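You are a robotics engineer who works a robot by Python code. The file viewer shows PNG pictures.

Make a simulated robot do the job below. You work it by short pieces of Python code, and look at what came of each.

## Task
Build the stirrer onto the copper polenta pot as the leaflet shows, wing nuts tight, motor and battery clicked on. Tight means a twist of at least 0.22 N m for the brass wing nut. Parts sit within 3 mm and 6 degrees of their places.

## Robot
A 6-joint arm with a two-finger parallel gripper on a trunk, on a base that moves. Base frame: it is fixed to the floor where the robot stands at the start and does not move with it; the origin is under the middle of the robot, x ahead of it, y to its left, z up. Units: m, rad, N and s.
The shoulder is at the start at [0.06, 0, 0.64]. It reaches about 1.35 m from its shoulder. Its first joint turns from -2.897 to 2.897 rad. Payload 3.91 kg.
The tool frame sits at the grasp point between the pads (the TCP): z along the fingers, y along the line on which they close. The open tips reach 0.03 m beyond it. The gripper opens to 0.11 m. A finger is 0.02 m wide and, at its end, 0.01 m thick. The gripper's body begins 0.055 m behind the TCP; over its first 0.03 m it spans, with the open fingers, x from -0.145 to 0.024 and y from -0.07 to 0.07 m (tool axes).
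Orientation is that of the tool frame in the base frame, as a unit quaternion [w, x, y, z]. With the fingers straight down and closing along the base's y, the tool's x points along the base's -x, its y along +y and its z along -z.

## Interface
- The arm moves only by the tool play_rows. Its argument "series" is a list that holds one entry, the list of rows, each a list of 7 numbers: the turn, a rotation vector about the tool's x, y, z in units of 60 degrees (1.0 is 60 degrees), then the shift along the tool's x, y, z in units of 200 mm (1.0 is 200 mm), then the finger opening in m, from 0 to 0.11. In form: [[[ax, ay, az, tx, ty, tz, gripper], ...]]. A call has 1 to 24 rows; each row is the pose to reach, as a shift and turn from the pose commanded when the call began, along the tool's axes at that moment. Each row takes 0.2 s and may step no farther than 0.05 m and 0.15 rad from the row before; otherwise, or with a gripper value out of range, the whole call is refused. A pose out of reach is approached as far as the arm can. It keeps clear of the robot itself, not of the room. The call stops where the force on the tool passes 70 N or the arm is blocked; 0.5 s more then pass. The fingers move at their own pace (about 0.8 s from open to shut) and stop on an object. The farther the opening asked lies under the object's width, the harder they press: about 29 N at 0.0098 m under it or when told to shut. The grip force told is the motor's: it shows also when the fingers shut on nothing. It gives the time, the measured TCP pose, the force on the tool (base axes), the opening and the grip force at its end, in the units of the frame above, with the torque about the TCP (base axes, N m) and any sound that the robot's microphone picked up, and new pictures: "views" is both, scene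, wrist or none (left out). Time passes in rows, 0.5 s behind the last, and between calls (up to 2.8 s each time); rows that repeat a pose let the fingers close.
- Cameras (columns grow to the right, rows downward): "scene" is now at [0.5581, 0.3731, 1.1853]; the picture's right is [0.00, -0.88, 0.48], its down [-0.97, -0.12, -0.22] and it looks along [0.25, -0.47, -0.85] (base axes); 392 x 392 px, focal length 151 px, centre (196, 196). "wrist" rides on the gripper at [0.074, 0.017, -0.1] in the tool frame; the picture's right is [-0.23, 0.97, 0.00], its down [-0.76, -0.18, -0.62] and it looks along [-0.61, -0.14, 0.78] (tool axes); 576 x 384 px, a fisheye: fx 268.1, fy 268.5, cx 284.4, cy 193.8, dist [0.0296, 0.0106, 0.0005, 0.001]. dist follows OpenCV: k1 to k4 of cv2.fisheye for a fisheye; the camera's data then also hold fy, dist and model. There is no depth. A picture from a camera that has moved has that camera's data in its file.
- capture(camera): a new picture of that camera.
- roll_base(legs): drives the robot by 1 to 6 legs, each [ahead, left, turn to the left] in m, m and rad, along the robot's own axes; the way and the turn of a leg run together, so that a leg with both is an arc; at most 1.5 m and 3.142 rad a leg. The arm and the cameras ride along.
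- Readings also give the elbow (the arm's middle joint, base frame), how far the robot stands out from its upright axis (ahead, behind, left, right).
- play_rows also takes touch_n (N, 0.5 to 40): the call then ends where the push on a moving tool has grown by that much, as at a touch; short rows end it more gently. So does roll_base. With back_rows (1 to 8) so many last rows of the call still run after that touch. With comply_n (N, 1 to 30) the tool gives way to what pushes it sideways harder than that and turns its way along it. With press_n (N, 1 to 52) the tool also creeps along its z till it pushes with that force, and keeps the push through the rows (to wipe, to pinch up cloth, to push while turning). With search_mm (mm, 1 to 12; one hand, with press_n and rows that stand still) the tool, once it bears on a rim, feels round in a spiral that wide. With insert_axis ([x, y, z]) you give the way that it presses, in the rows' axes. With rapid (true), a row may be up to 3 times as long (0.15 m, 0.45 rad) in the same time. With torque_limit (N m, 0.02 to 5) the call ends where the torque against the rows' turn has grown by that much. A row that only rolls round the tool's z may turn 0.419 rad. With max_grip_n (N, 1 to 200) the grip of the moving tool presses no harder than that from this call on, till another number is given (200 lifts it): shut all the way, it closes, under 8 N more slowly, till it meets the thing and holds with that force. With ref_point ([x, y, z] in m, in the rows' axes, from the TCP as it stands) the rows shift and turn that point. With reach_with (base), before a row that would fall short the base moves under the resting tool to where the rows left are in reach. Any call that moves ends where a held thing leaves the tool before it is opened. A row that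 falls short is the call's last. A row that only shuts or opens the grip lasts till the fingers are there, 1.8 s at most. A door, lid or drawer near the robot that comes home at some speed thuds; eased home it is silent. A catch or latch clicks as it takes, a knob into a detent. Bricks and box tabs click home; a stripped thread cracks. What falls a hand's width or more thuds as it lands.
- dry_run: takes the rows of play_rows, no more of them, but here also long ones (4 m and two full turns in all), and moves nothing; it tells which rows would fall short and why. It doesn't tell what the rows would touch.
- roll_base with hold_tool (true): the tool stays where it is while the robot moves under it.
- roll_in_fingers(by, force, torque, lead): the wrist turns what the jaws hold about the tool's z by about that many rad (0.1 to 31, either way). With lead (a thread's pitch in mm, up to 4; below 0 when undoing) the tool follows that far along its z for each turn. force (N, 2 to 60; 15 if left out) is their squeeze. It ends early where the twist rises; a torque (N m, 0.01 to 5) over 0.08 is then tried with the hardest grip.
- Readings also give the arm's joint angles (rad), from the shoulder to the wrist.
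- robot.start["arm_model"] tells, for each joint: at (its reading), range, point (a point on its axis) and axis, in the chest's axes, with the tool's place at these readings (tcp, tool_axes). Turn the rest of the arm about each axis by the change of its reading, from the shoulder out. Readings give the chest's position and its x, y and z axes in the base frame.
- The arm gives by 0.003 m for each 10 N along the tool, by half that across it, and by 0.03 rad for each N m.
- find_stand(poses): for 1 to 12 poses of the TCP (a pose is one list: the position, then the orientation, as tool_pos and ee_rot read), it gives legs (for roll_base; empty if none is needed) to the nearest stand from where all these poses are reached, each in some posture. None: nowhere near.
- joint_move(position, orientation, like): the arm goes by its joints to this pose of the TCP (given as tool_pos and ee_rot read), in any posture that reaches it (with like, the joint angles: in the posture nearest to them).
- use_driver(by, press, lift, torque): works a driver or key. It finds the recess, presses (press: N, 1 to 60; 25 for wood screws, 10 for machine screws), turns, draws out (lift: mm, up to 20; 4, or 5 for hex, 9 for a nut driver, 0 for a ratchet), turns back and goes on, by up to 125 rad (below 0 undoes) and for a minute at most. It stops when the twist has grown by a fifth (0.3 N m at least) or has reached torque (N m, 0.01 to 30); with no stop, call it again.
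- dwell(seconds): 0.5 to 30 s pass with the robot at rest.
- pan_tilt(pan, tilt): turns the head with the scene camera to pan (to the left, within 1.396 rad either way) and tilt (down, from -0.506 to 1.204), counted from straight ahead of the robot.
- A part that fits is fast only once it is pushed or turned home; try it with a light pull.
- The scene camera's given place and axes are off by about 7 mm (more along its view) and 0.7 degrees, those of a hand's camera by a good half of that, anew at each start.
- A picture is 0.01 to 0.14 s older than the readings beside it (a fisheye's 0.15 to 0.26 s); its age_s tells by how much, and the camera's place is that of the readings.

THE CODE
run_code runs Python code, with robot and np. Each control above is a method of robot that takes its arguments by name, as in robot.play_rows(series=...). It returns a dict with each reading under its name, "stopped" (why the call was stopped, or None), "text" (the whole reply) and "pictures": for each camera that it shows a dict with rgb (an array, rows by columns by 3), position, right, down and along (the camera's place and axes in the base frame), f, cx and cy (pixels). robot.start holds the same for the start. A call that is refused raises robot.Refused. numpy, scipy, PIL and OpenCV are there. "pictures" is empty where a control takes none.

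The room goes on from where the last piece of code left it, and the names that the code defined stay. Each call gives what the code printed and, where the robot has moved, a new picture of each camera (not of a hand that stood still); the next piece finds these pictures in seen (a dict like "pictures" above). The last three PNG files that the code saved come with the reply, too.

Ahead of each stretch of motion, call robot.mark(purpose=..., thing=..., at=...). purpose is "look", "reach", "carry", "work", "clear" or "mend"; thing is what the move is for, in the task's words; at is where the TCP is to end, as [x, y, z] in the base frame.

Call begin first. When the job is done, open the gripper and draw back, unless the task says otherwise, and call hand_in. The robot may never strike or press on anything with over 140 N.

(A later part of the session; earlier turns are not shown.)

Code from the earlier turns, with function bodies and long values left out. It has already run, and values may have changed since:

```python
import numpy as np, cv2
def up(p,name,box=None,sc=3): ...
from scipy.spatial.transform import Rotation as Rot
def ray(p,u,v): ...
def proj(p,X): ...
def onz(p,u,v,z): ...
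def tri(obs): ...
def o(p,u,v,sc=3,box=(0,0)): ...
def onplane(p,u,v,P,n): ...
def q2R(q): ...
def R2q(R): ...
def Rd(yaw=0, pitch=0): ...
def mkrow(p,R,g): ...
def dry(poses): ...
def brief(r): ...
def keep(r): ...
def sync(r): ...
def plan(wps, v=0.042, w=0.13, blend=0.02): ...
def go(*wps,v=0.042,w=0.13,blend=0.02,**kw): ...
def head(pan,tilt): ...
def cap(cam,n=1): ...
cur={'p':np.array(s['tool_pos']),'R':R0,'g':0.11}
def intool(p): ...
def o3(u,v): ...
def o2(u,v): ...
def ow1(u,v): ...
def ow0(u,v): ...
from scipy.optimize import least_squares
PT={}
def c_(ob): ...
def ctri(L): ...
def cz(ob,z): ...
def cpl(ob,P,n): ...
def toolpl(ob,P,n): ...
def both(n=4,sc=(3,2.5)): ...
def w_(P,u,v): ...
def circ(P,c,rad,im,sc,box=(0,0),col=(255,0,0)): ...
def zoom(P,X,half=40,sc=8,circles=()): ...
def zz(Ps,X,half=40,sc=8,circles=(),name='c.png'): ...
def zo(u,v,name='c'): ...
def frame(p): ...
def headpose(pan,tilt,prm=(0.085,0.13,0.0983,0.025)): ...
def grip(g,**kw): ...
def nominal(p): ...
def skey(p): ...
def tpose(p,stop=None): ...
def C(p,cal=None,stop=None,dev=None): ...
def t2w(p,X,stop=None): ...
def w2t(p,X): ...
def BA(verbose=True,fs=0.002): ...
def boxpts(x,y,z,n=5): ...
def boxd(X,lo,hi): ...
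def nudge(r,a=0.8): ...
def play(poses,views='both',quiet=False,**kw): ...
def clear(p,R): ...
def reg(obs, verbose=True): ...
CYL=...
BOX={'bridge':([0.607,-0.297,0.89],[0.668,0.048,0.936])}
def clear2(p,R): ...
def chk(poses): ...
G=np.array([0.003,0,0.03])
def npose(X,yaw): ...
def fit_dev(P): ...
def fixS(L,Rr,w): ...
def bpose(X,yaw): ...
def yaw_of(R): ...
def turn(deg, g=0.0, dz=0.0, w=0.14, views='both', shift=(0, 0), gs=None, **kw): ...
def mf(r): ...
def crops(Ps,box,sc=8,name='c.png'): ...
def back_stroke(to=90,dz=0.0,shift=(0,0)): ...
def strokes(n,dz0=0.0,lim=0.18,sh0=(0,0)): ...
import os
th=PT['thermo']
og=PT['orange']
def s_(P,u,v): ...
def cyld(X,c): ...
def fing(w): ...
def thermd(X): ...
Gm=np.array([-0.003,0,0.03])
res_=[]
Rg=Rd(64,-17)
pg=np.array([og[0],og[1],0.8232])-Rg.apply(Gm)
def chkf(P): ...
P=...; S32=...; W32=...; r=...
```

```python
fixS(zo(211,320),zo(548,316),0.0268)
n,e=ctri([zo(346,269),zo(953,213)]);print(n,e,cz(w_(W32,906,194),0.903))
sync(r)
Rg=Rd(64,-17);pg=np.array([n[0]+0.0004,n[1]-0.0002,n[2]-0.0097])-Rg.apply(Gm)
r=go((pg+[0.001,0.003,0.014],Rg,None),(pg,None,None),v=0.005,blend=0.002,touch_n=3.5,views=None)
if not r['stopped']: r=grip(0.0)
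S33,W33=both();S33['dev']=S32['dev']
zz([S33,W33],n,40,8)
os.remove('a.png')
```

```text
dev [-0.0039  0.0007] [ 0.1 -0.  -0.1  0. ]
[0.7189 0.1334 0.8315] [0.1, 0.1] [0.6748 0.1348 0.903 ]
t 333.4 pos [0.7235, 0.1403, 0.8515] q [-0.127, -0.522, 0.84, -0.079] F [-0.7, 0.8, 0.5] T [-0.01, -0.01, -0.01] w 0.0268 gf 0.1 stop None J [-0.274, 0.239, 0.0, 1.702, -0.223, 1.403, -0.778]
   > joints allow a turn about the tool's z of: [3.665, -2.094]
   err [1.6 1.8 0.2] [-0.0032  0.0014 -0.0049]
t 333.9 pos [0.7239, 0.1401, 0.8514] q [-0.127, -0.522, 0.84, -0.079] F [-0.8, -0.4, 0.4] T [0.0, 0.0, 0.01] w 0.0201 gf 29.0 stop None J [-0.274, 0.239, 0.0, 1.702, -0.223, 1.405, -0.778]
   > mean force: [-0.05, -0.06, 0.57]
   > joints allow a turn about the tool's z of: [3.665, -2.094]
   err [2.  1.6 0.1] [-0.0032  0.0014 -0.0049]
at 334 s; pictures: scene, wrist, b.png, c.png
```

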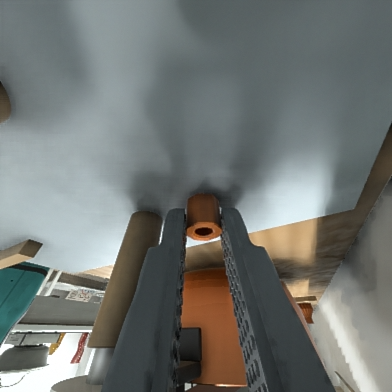

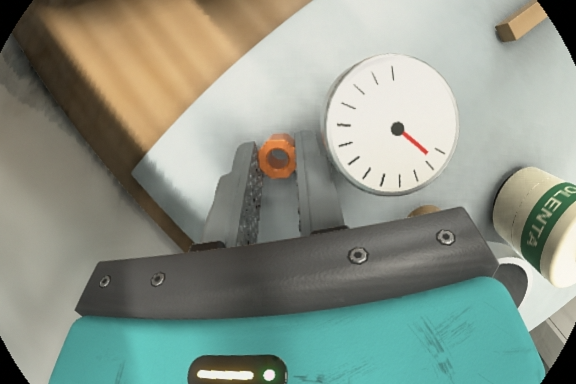

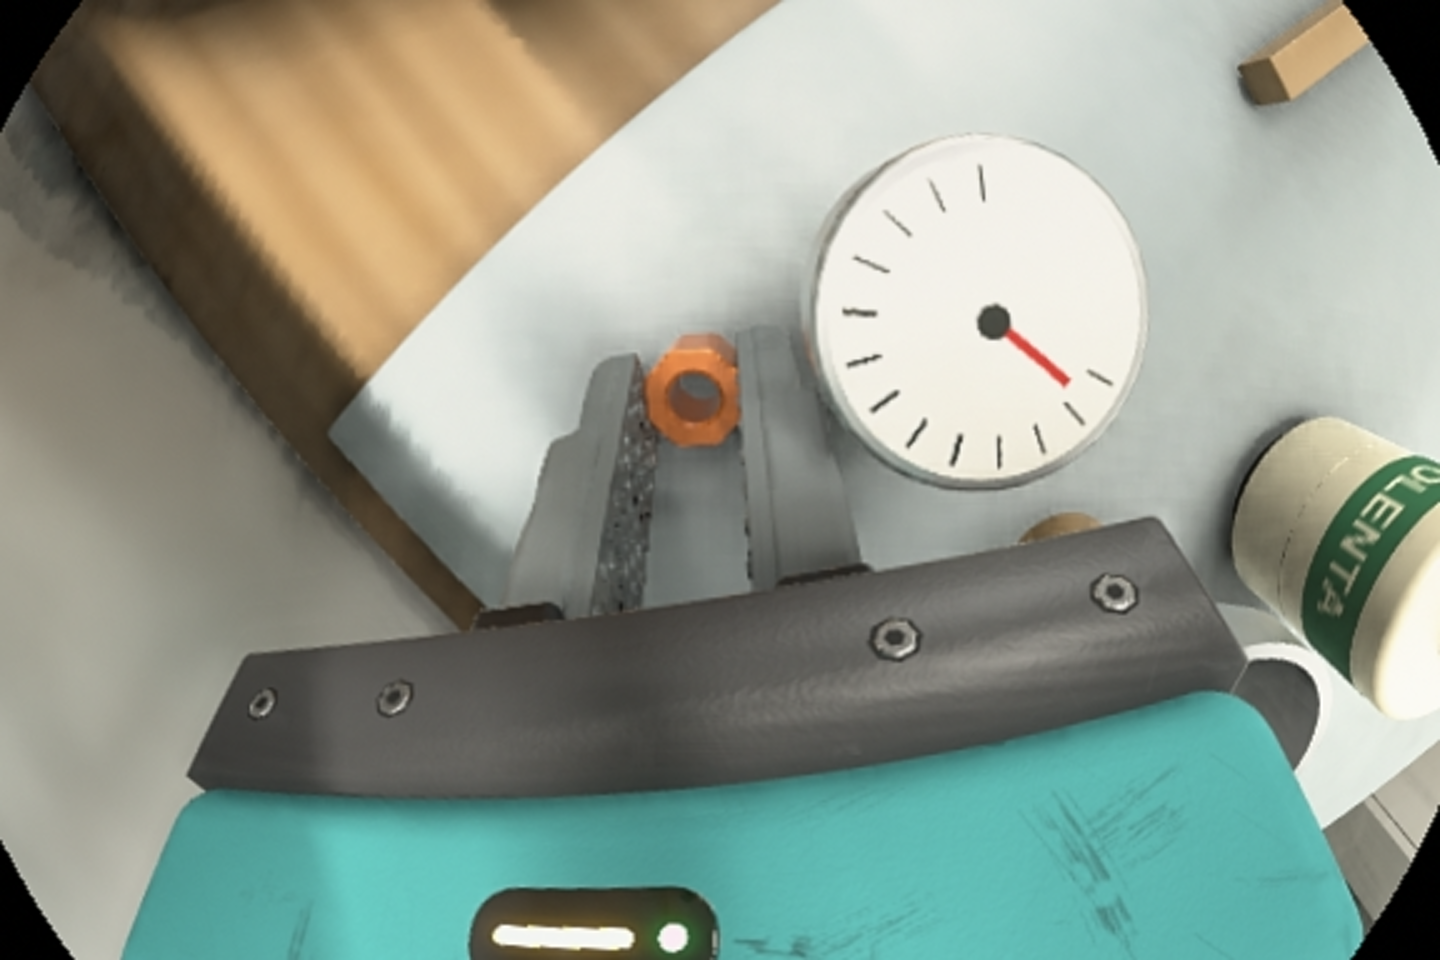

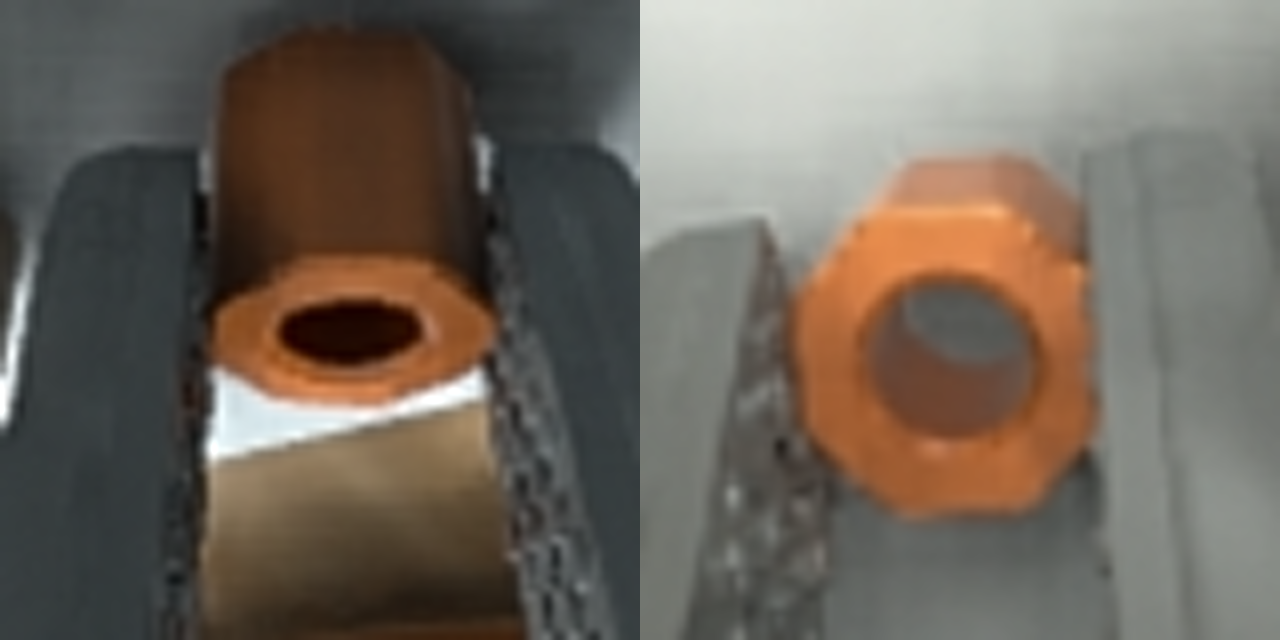

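```python
ct,e=ctri([zo(353,338),zo(949,364)]);CT=w2t(S33,ct);cd=q2R(r['ee_rot']).inv().apply([0,0,-1.]);CB=CT+0.02*cd;print(CT,e,CB)
nudge(r,0.6);cur['R']=Rot.from_rotvec([-0.002,0.001,-0.003])*cur['R']
SH=np.array([0.6378,-0.124,0.960])
Rh=Rd(100,-17);ph=SH+[0,0,0.014]-Rh.apply(CB)
P=plan([(pg+[0.002,0.014,0.03],None,None),(pg+[0.004,0.052,0.068],None,None),(pg+[-0.003,0.085,0.14],None,None),([0.6,0.215,1.035],Rd(75,-17),None),([0.615,-0.06,1.045],Rh,None),(ph+[-0.004,0,0.02],None,None),(ph,None,None)],blend=0.014,v=0.036)
chkf(P)
if chk(P)>0.005:
    robot.mark(purpose="carry",thing="orange coupling",at=[float(x) for x in ph-[0,0,0.04]])
    r=play(P);print(r['stands out'])
    S34,W34=both()
    zz([S34,W34],t2w(S34,CB),45,7)
```

```text
[ 0.0008 -0.0001  0.0192] [0.1, 0.1] [-0.0051 -0.0001  0.0383]
fingers {'thermo': 0.0152, 'funnel': 0.0246, 'shaft': 0.0185}
clear {'thermo': 0.0131, 'funnel': 0.0137, 'bracket': 0.0173, 'body': 0.0149, 'head': 0.0114, 'cam': 0.012, 'wrist': 0.0239} 20
t 339.1 pos [0.6385, -0.1166, 1.0084] q [0.095, 0.757, -0.637, 0.11] F [0.6, 0.3, -0.6] T [-0.01, -0.01, -0.03] w 0.0201 gf 28.7 stop None J [0.103, -0.045, 0.0, 1.749, -0.29, 1.365, -1.798]
   > joints allow a turn about the tool's z of: [4.712, -1.222]
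   err [ 1.9  1.2 -3.7] [ 0.0043  0.0045 -0.0033]
[0.695, 0.305, 0.305, 0.305]
at 339 s; pictures: scene, wrist, a.png, b.png, c.png
```

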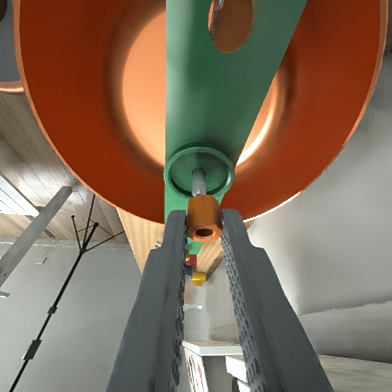

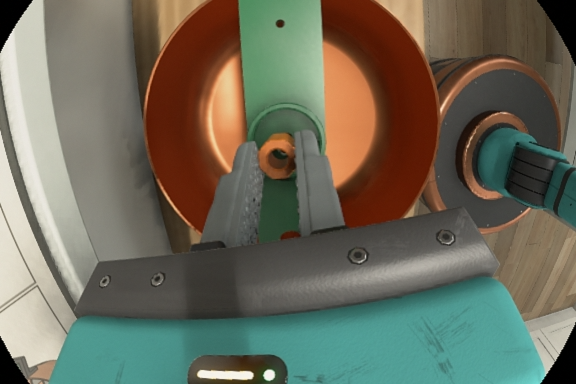

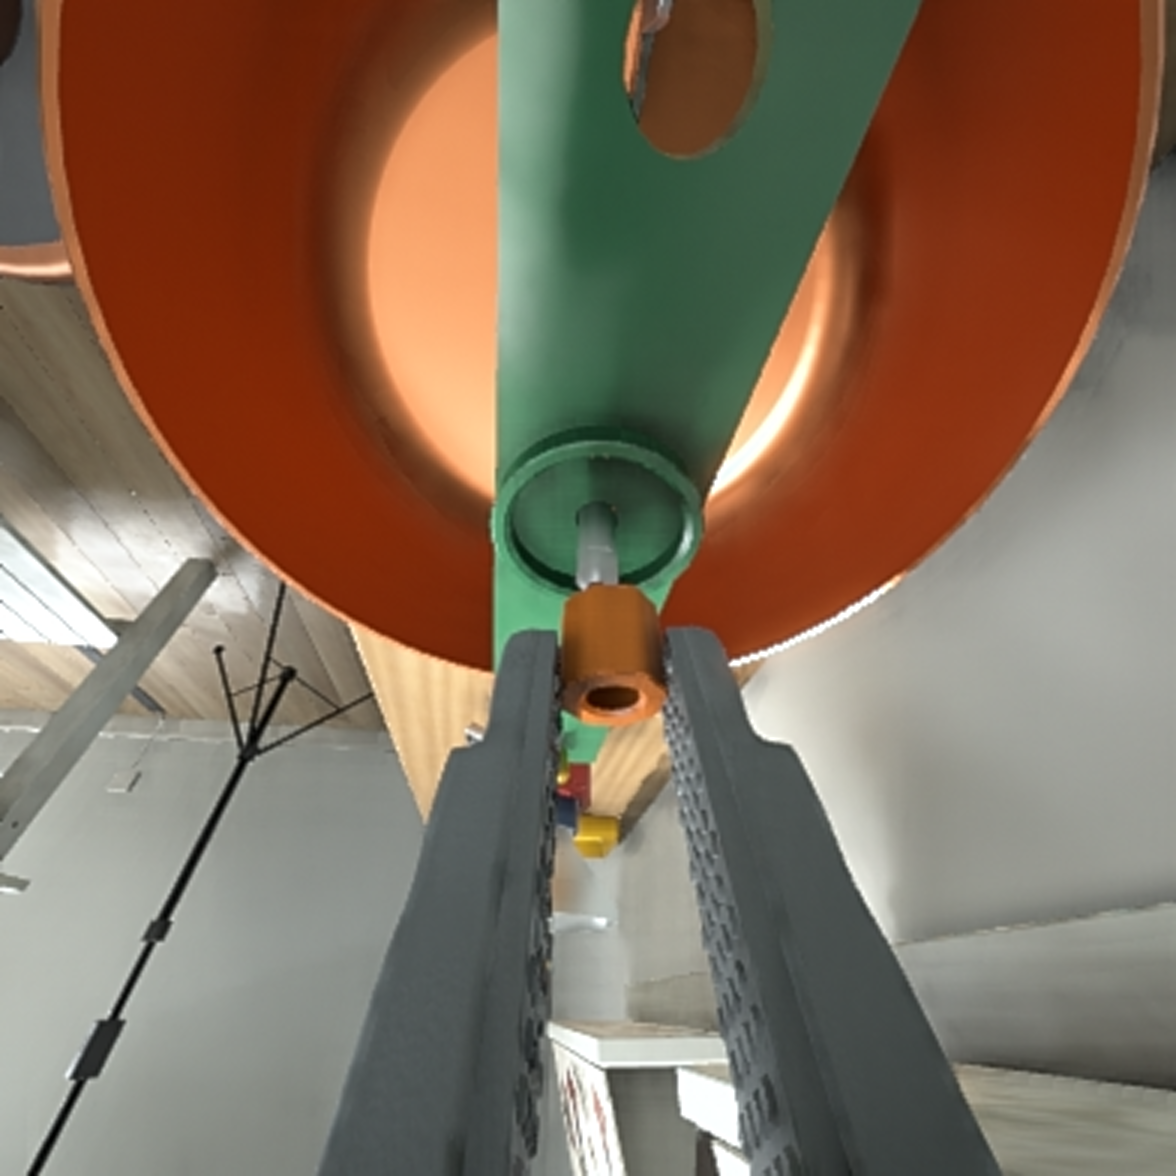

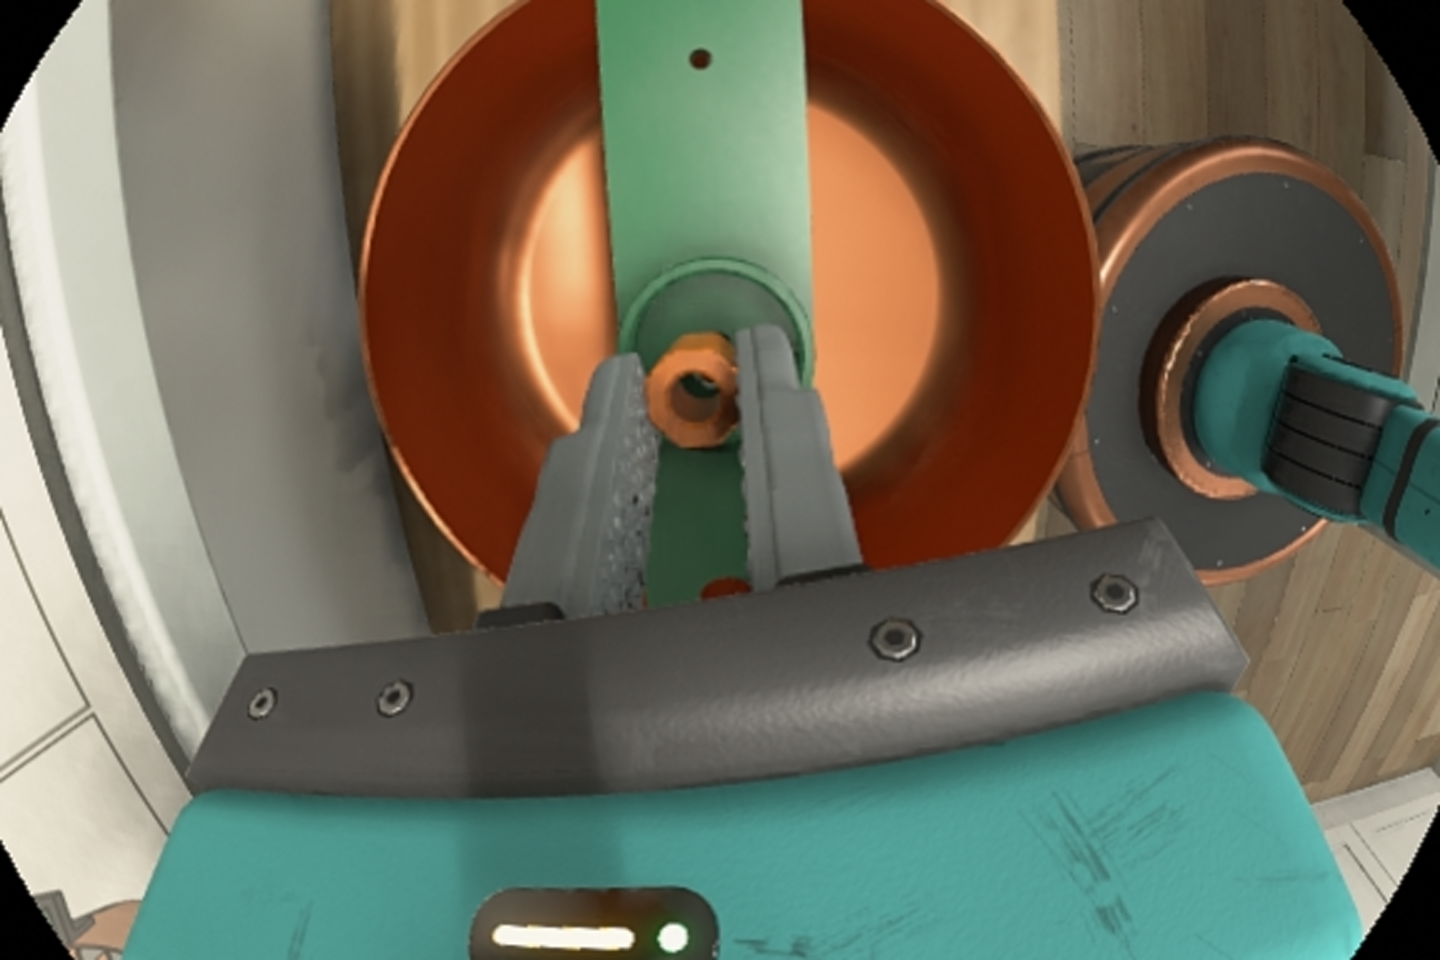

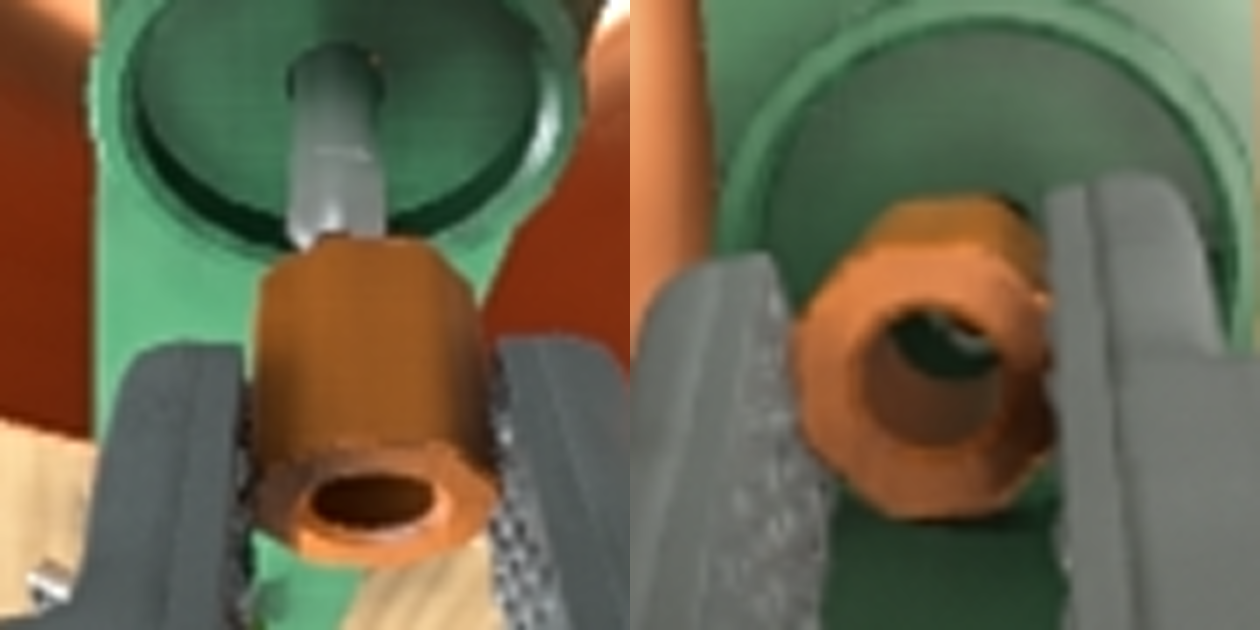

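```python
fixS(zo(241,345),zo(497,338),0.0201)
def fitcirc(obs,c0,r0,fixr=False):
    def f(x):
        return np.array([np.linalg.norm((cz(ob,x[2])-x[:3])[:2])-x[3] for ob in obs]+[(x[3]-r0)*(10 if fixr else 1e-3)])
    so=least_squares(f,np.r_[c0,r0],x_scale=.001);return so.x,np.round(so.fun*1000,1)
ring=fitcirc([s_(S34,491,515),s_(S34,703,512),s_(S34,598,441),zo(170,230),zo(520,215),w_(W34,617,352),w_(W34,813,348),w_(W34,714,258),w_(W34,645,286),w_(W34,783,286)],[0.638,-0.124,0.941],0.0277);print(ring)
ct,e=ctri([zo(374,505),zo(931,378)]);print(ct,e,w2t(S34,ct));cb=t2w(S34,CB);print(cb)
print('hole',cz(zo(336,78),ring[0][2]-0.007),'small',cz(w_(W34,700.5,59),ring[0][2]-0.007))
c=ring[0][:3]
zz([S34,W34],t2w(S34,CB)-[0,0,0.012],45,7,[(c,ring[0][3]),(c+[0,0,0.019],0.003),(cb,0.0055),(c-[0,0,0.007],0.0058),(cb,0.0105),(c+[0,0,0.014],0.005)])
```

```text
dev [-0.0042 -0.0002] [-0.1 -0.3  0.1  0.3]
(array([ 0.6376, -0.1219,  0.9427,  0.0273]), array([ 0.8, -0.2, -0.2,  0.1, -0.4,  0.5, -0.4, -0. ,  0.3, -0.4, -0. ]))
[ 0.6395 -0.123   0.9899] [0.2, 0.2] [0.0009 0.     0.0196]
[ 0.6395 -0.1227  0.9703]
hole [ 0.637  -0.1211  0.9357] small [ 0.6383 -0.2048  0.9357]
at 339 s; pictures: c.png
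```

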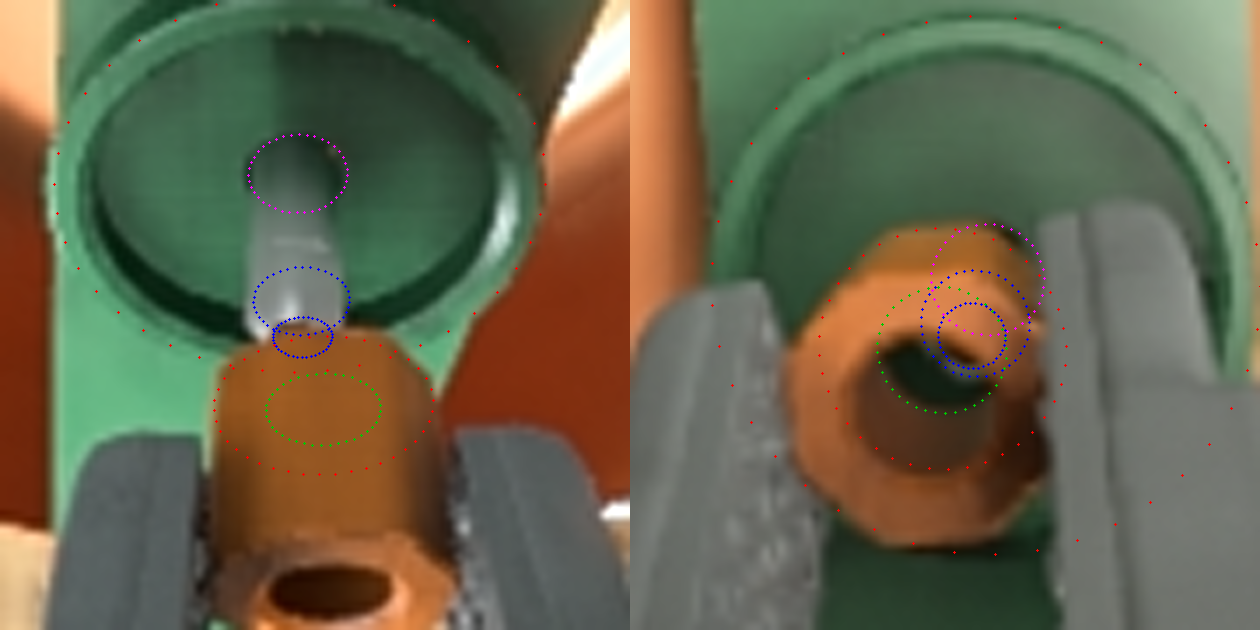

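```python
nudge(r,1);cur['R']=Rot.from_rotvec([0.004,0.003,-0.002])*cur['R']
p0=cur['p']+[-0.0025,0.0006,0]
r=go((p0+[0,0,-0.003],None,None),(p0+[0,0,-0.039],None,None),v=0.003,blend=0.0005,touch_n=6)
S35,W35=both();S35['dev']=S34['dev'];print(t2w(S35,CB))
zz([S35,W35],t2w(S35,CT),50,7);os.remove('a.png');os.remove('b.png')
```

```text
t 342.8 pos [0.634, -0.1178, 0.9748] q [0.095, 0.757, -0.637, 0.11] F [0.1, 0.0, 1.0] T [-0.02, -0.02, 0.04] w 0.0201 gf 29.1 stop stopped in row 15: the force on the tool changed by as much as was asked; the commanded pose now lies on the row's line, as far along as the tool got J [0.105, -0.045, 0.0, 1.813, -0.293, 1.304, -1.78]
   > joints allow a turn about the tool's z of: [4.712, -1.222]
   > stopped in row 15: the force on the tool changed by as much as was asked; the commanded pose now lies on the row's line, as far along as the tool got
   err [0. 0. 0.] [ 0.0003  0.0015 -0.0013]
[ 0.635  -0.1239  0.9367]
at 343 s; pictures: scene, wrist, c.png
```

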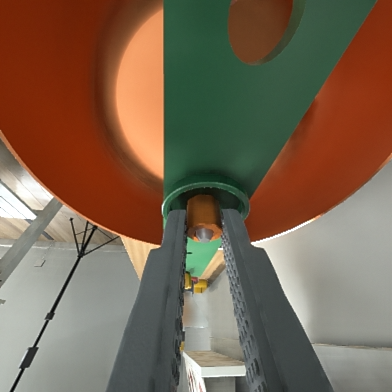

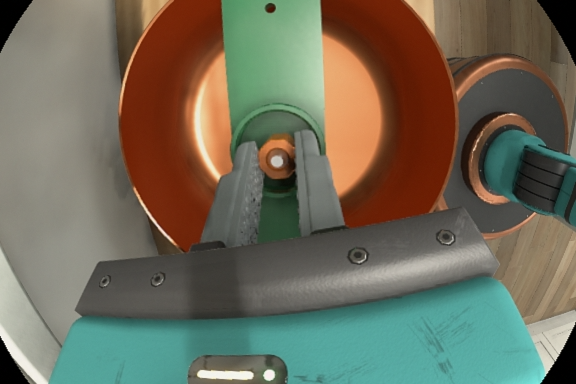

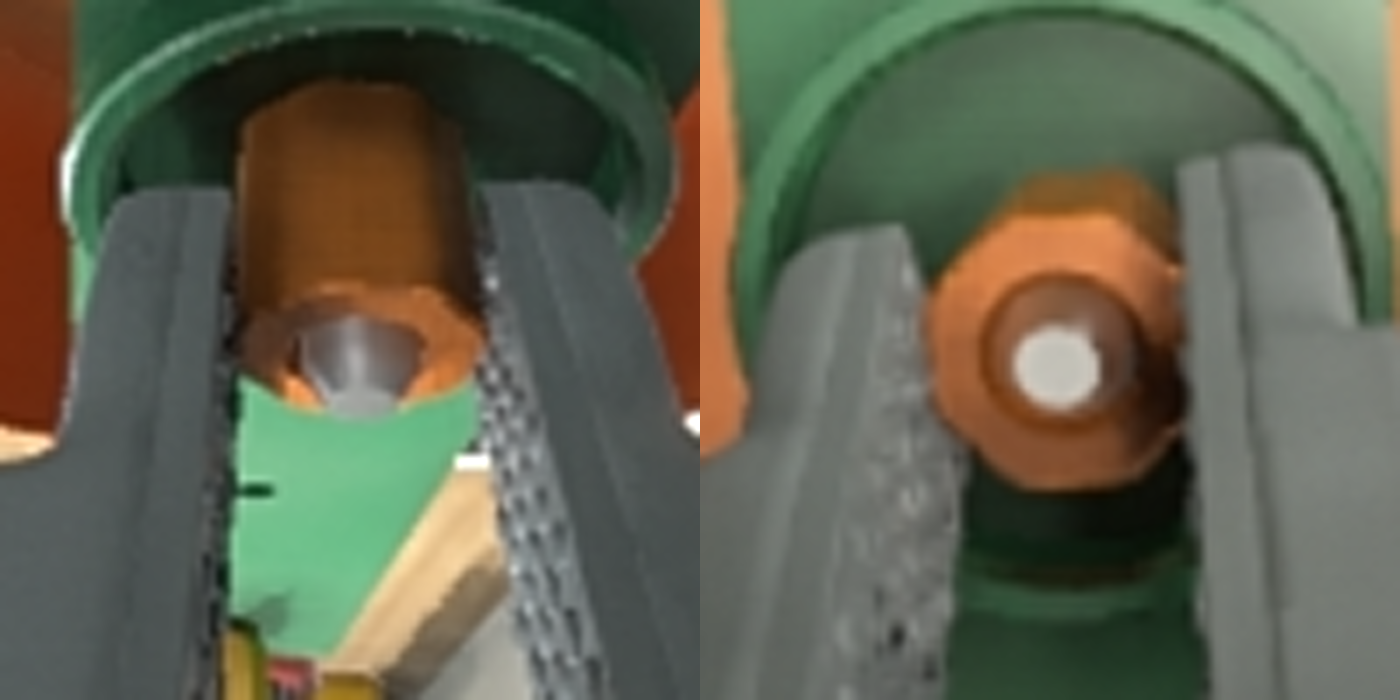

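```python
m=PT['motor'];print(m)
robot.mark(purpose="clear",thing="orange coupling",at=[0.634,-0.112,1.03])
r=grip(0.03,views=None,quiet=True)
CYL['shaft']=(0.638,-0.124,0.011,0.962)
P=plan([(cur['p']+[0,0.004,0.05],None,None),([0.615,0.04,1.035],Rd(103,-5),0.06),([m[0],m[1],1.0],Rd(105),0.074),([m[0],m[1],0.938],None,None)],blend=0.02)
if chk(P)>0.007:
    robot.mark(purpose="reach",thing="motor",at=[m[0],m[1],0.873])
    r=play(P)
    S36,W36=both()
```

```text
[0.5981 0.2672 0.8889]
clear {'body': 0.0176} 14
t 347.4 pos [0.5961, 0.2671, 0.9384] q [0.001, 0.794, -0.608, 0.002] F [-0.4, -0.3, -0.6] T [0.0, 0.03, 0.0] w 0.0744 gf 0.0 stop None J [-0.463, 0.012, 0.0, 1.801, -0.003, 1.326, -1.368]
   > joints allow a turn about the tool's z of: [4.363, -1.571]
   err [-2.  -0.1  0.4] [-0.004 -0.002  0.002]
at 347 s; pictures: scene, wrist, a.png, b.png
```

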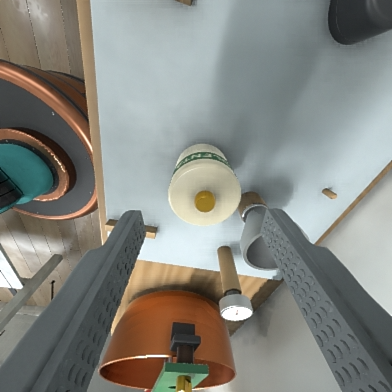

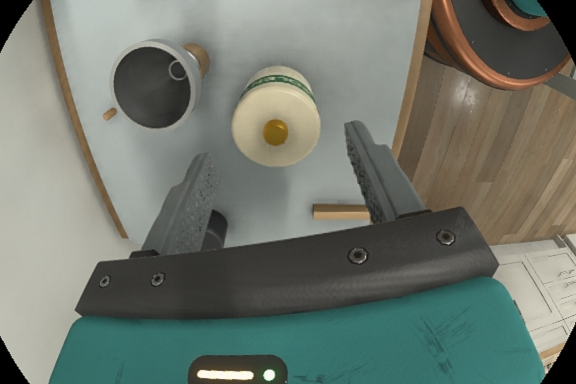

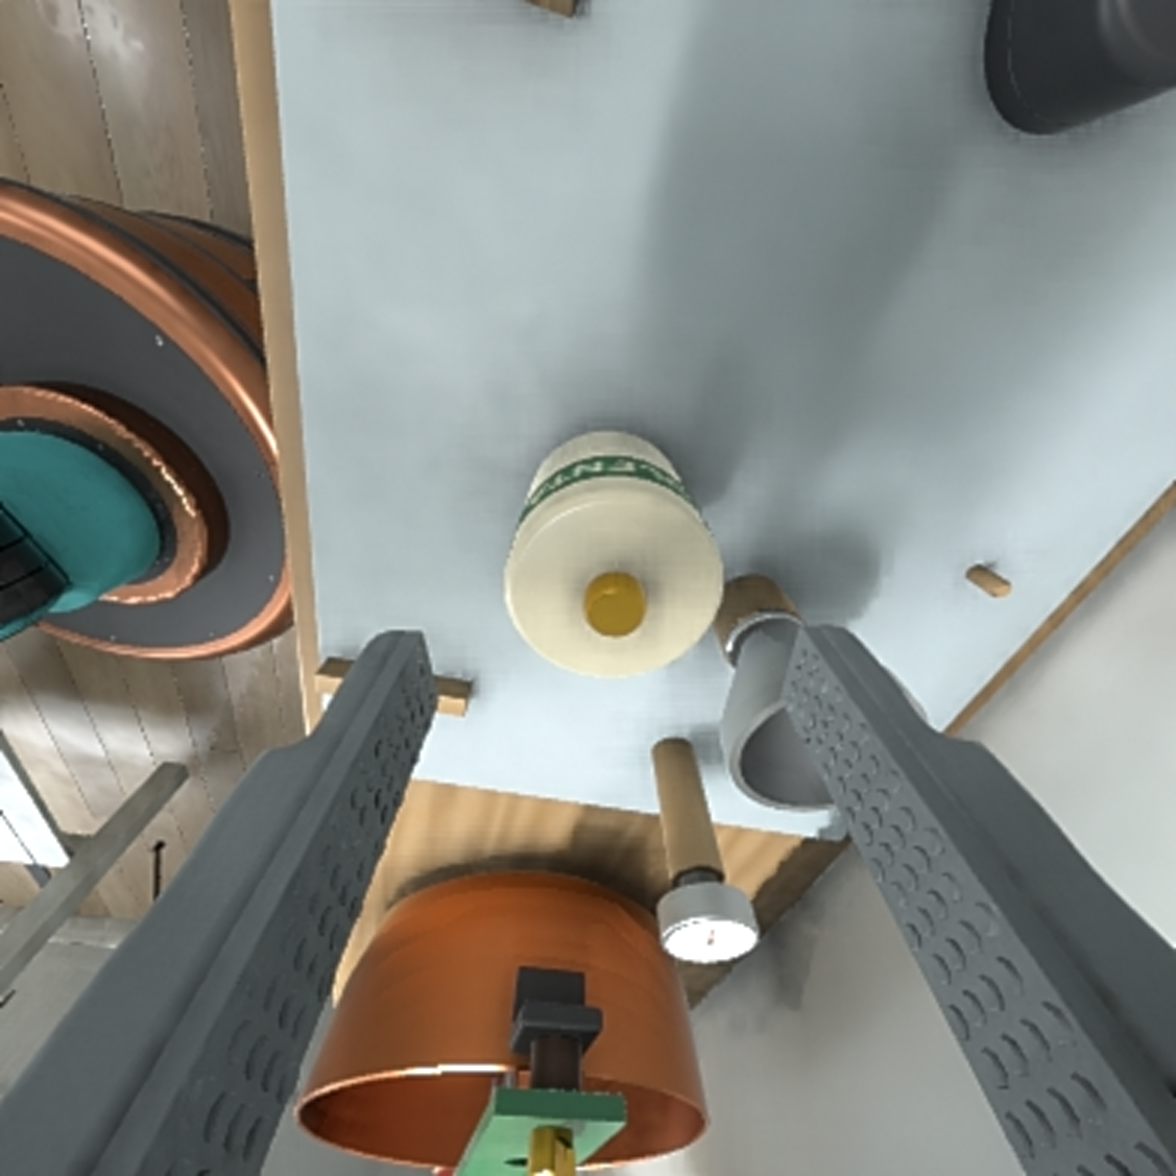

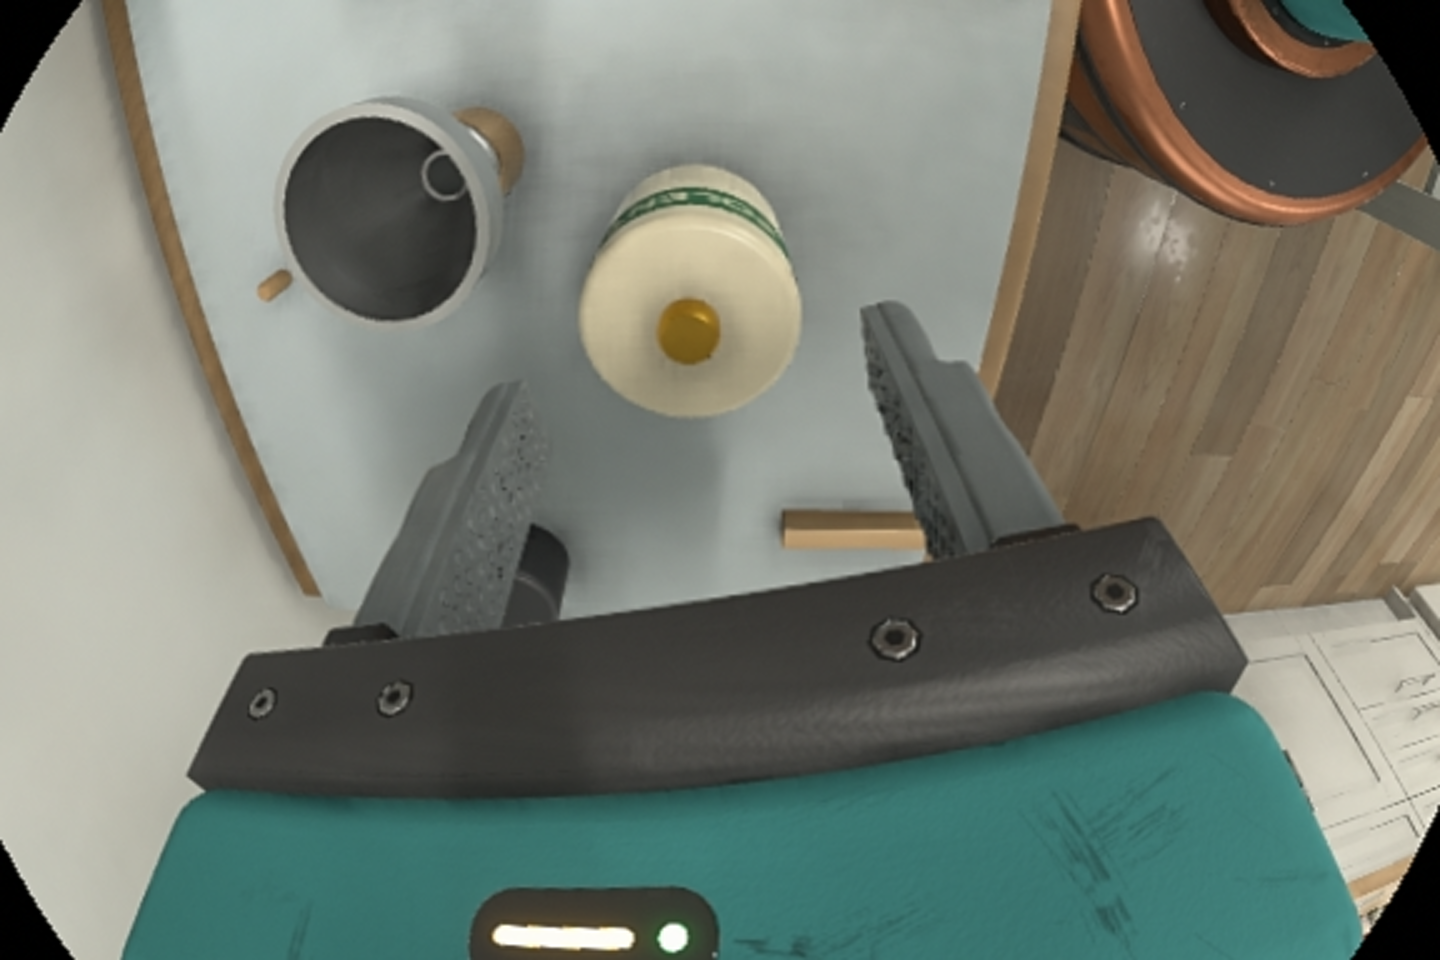

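```python
fixS(s_(S36,421,631),s_(S36,803,626),0.0744)
print(ctri([s_(S36,615,610),w_(W36,689,337)]))
up(S36,'a.png',sc=3);up(W36,'b.png',sc=2.5)
zz([S36,W36],[0.598,0.2672,0.878],half=70,sc=5,circles=[([0.598,0.2672,0.878],0.03),([0.598,0.2672,0.8887],0.008)])
```

```text
dev [-0.0044 -0.    ] [ 0.2 -0.1 -0.2  0.1]
(array([0.5982, 0.2671, 0.8883]), [0.0, 0.0])
at 347 s; pictures: a.png, b.png, c.png
```

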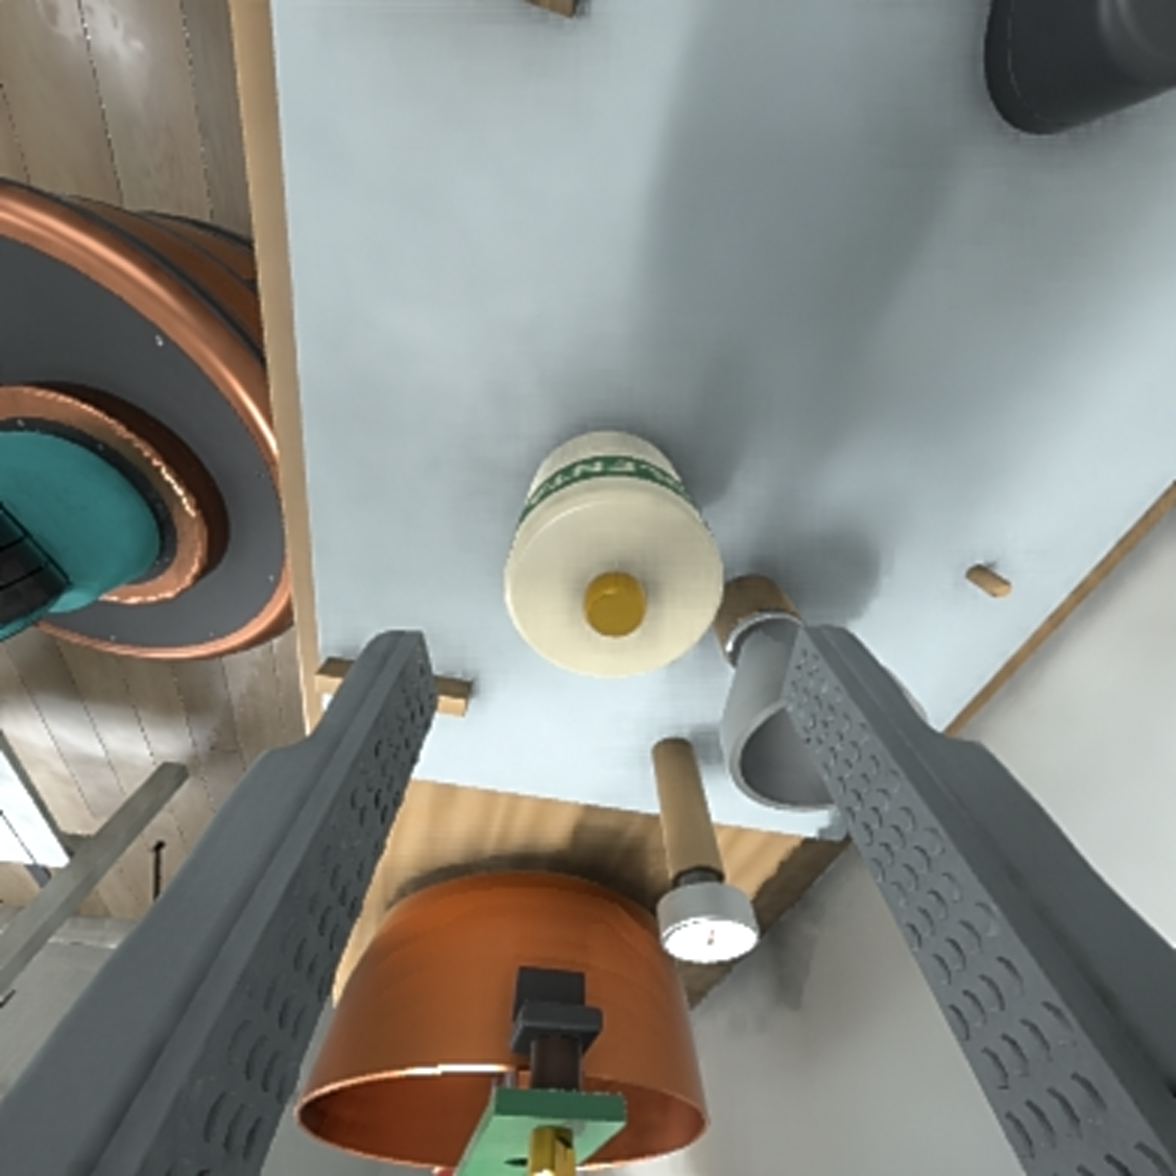

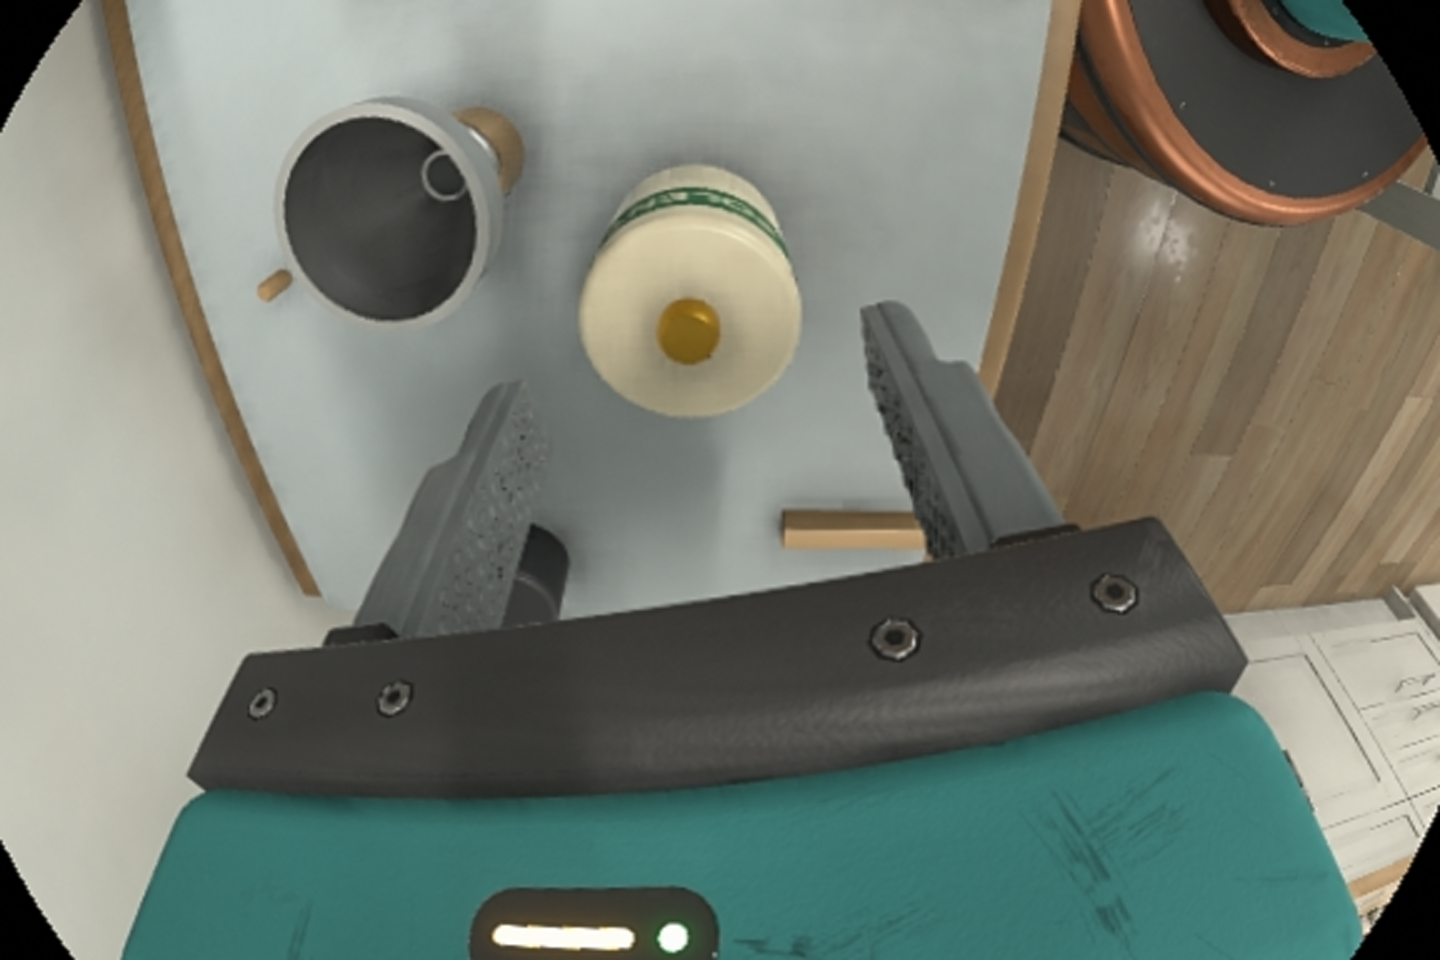

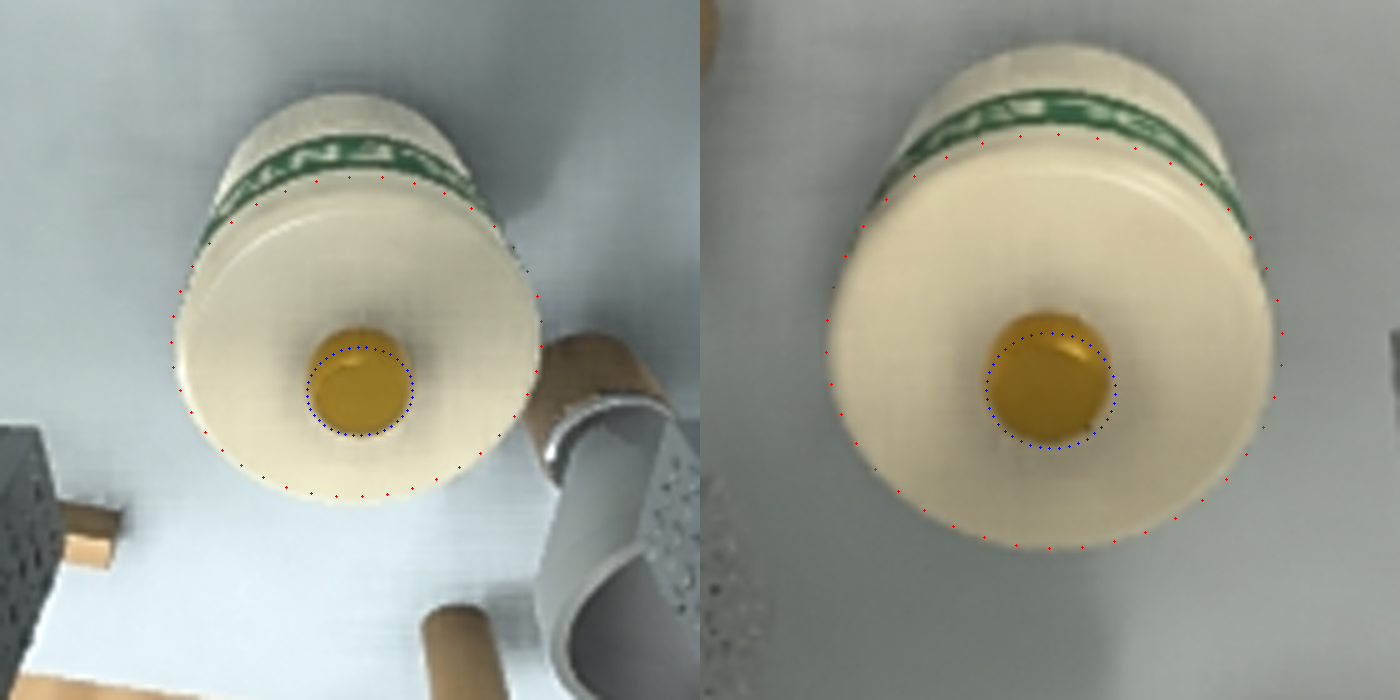

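```python
cur['p']=np.array([0.5961,0.2671,0.9384])
robot.mark(purpose='reach',thing='motor',at=[0.5982,0.2671,0.873])
r=go(([0.5982,0.2671,0.915],None,None),([0.5982,0.2671,0.873],None,0.070),v=0.018,views=None)
r=grip(0.0,max_grip_n=200)
S37,W37=both()
```

```text
t 349.1 pos [0.6001, 0.2683, 0.8729] q [-0.002, 0.794, -0.609, 0.003] F [-0.3, 0.0, -0.8] T [0.0, 0.01, 0.05] w 0.0713 gf 0.0 stop None J [-0.463, 0.04, 0.0, 1.894, -0.005, 1.201, -1.368]
   > joints allow a turn about the tool's z of: [4.363, -1.571]
   err [ 1.9  1.2 -0.1] [-0.0005 -0.0072  0.0004]
t 350.0 pos [0.6003, 0.2684, 0.873] q [-0.002, 0.793, -0.609, 0.003] F [0.9, -0.4, 1.4] T [-0.1, -0.05, -0.02] w 0.057 gf 29.5 stop None J [-0.463, 0.04, 0.0, 1.892, -0.003, 1.203, -1.37]
   > mean force: [-0.44, -0.61, 0.52]
   > joints allow a turn about the tool's z of: [4.363, -1.571]
   err [ 2.1  1.3 -0. ] [-0.0005 -0.0072 -0.0008]
at 350 s; pictures: scene, wrist, a.png, b.png
```

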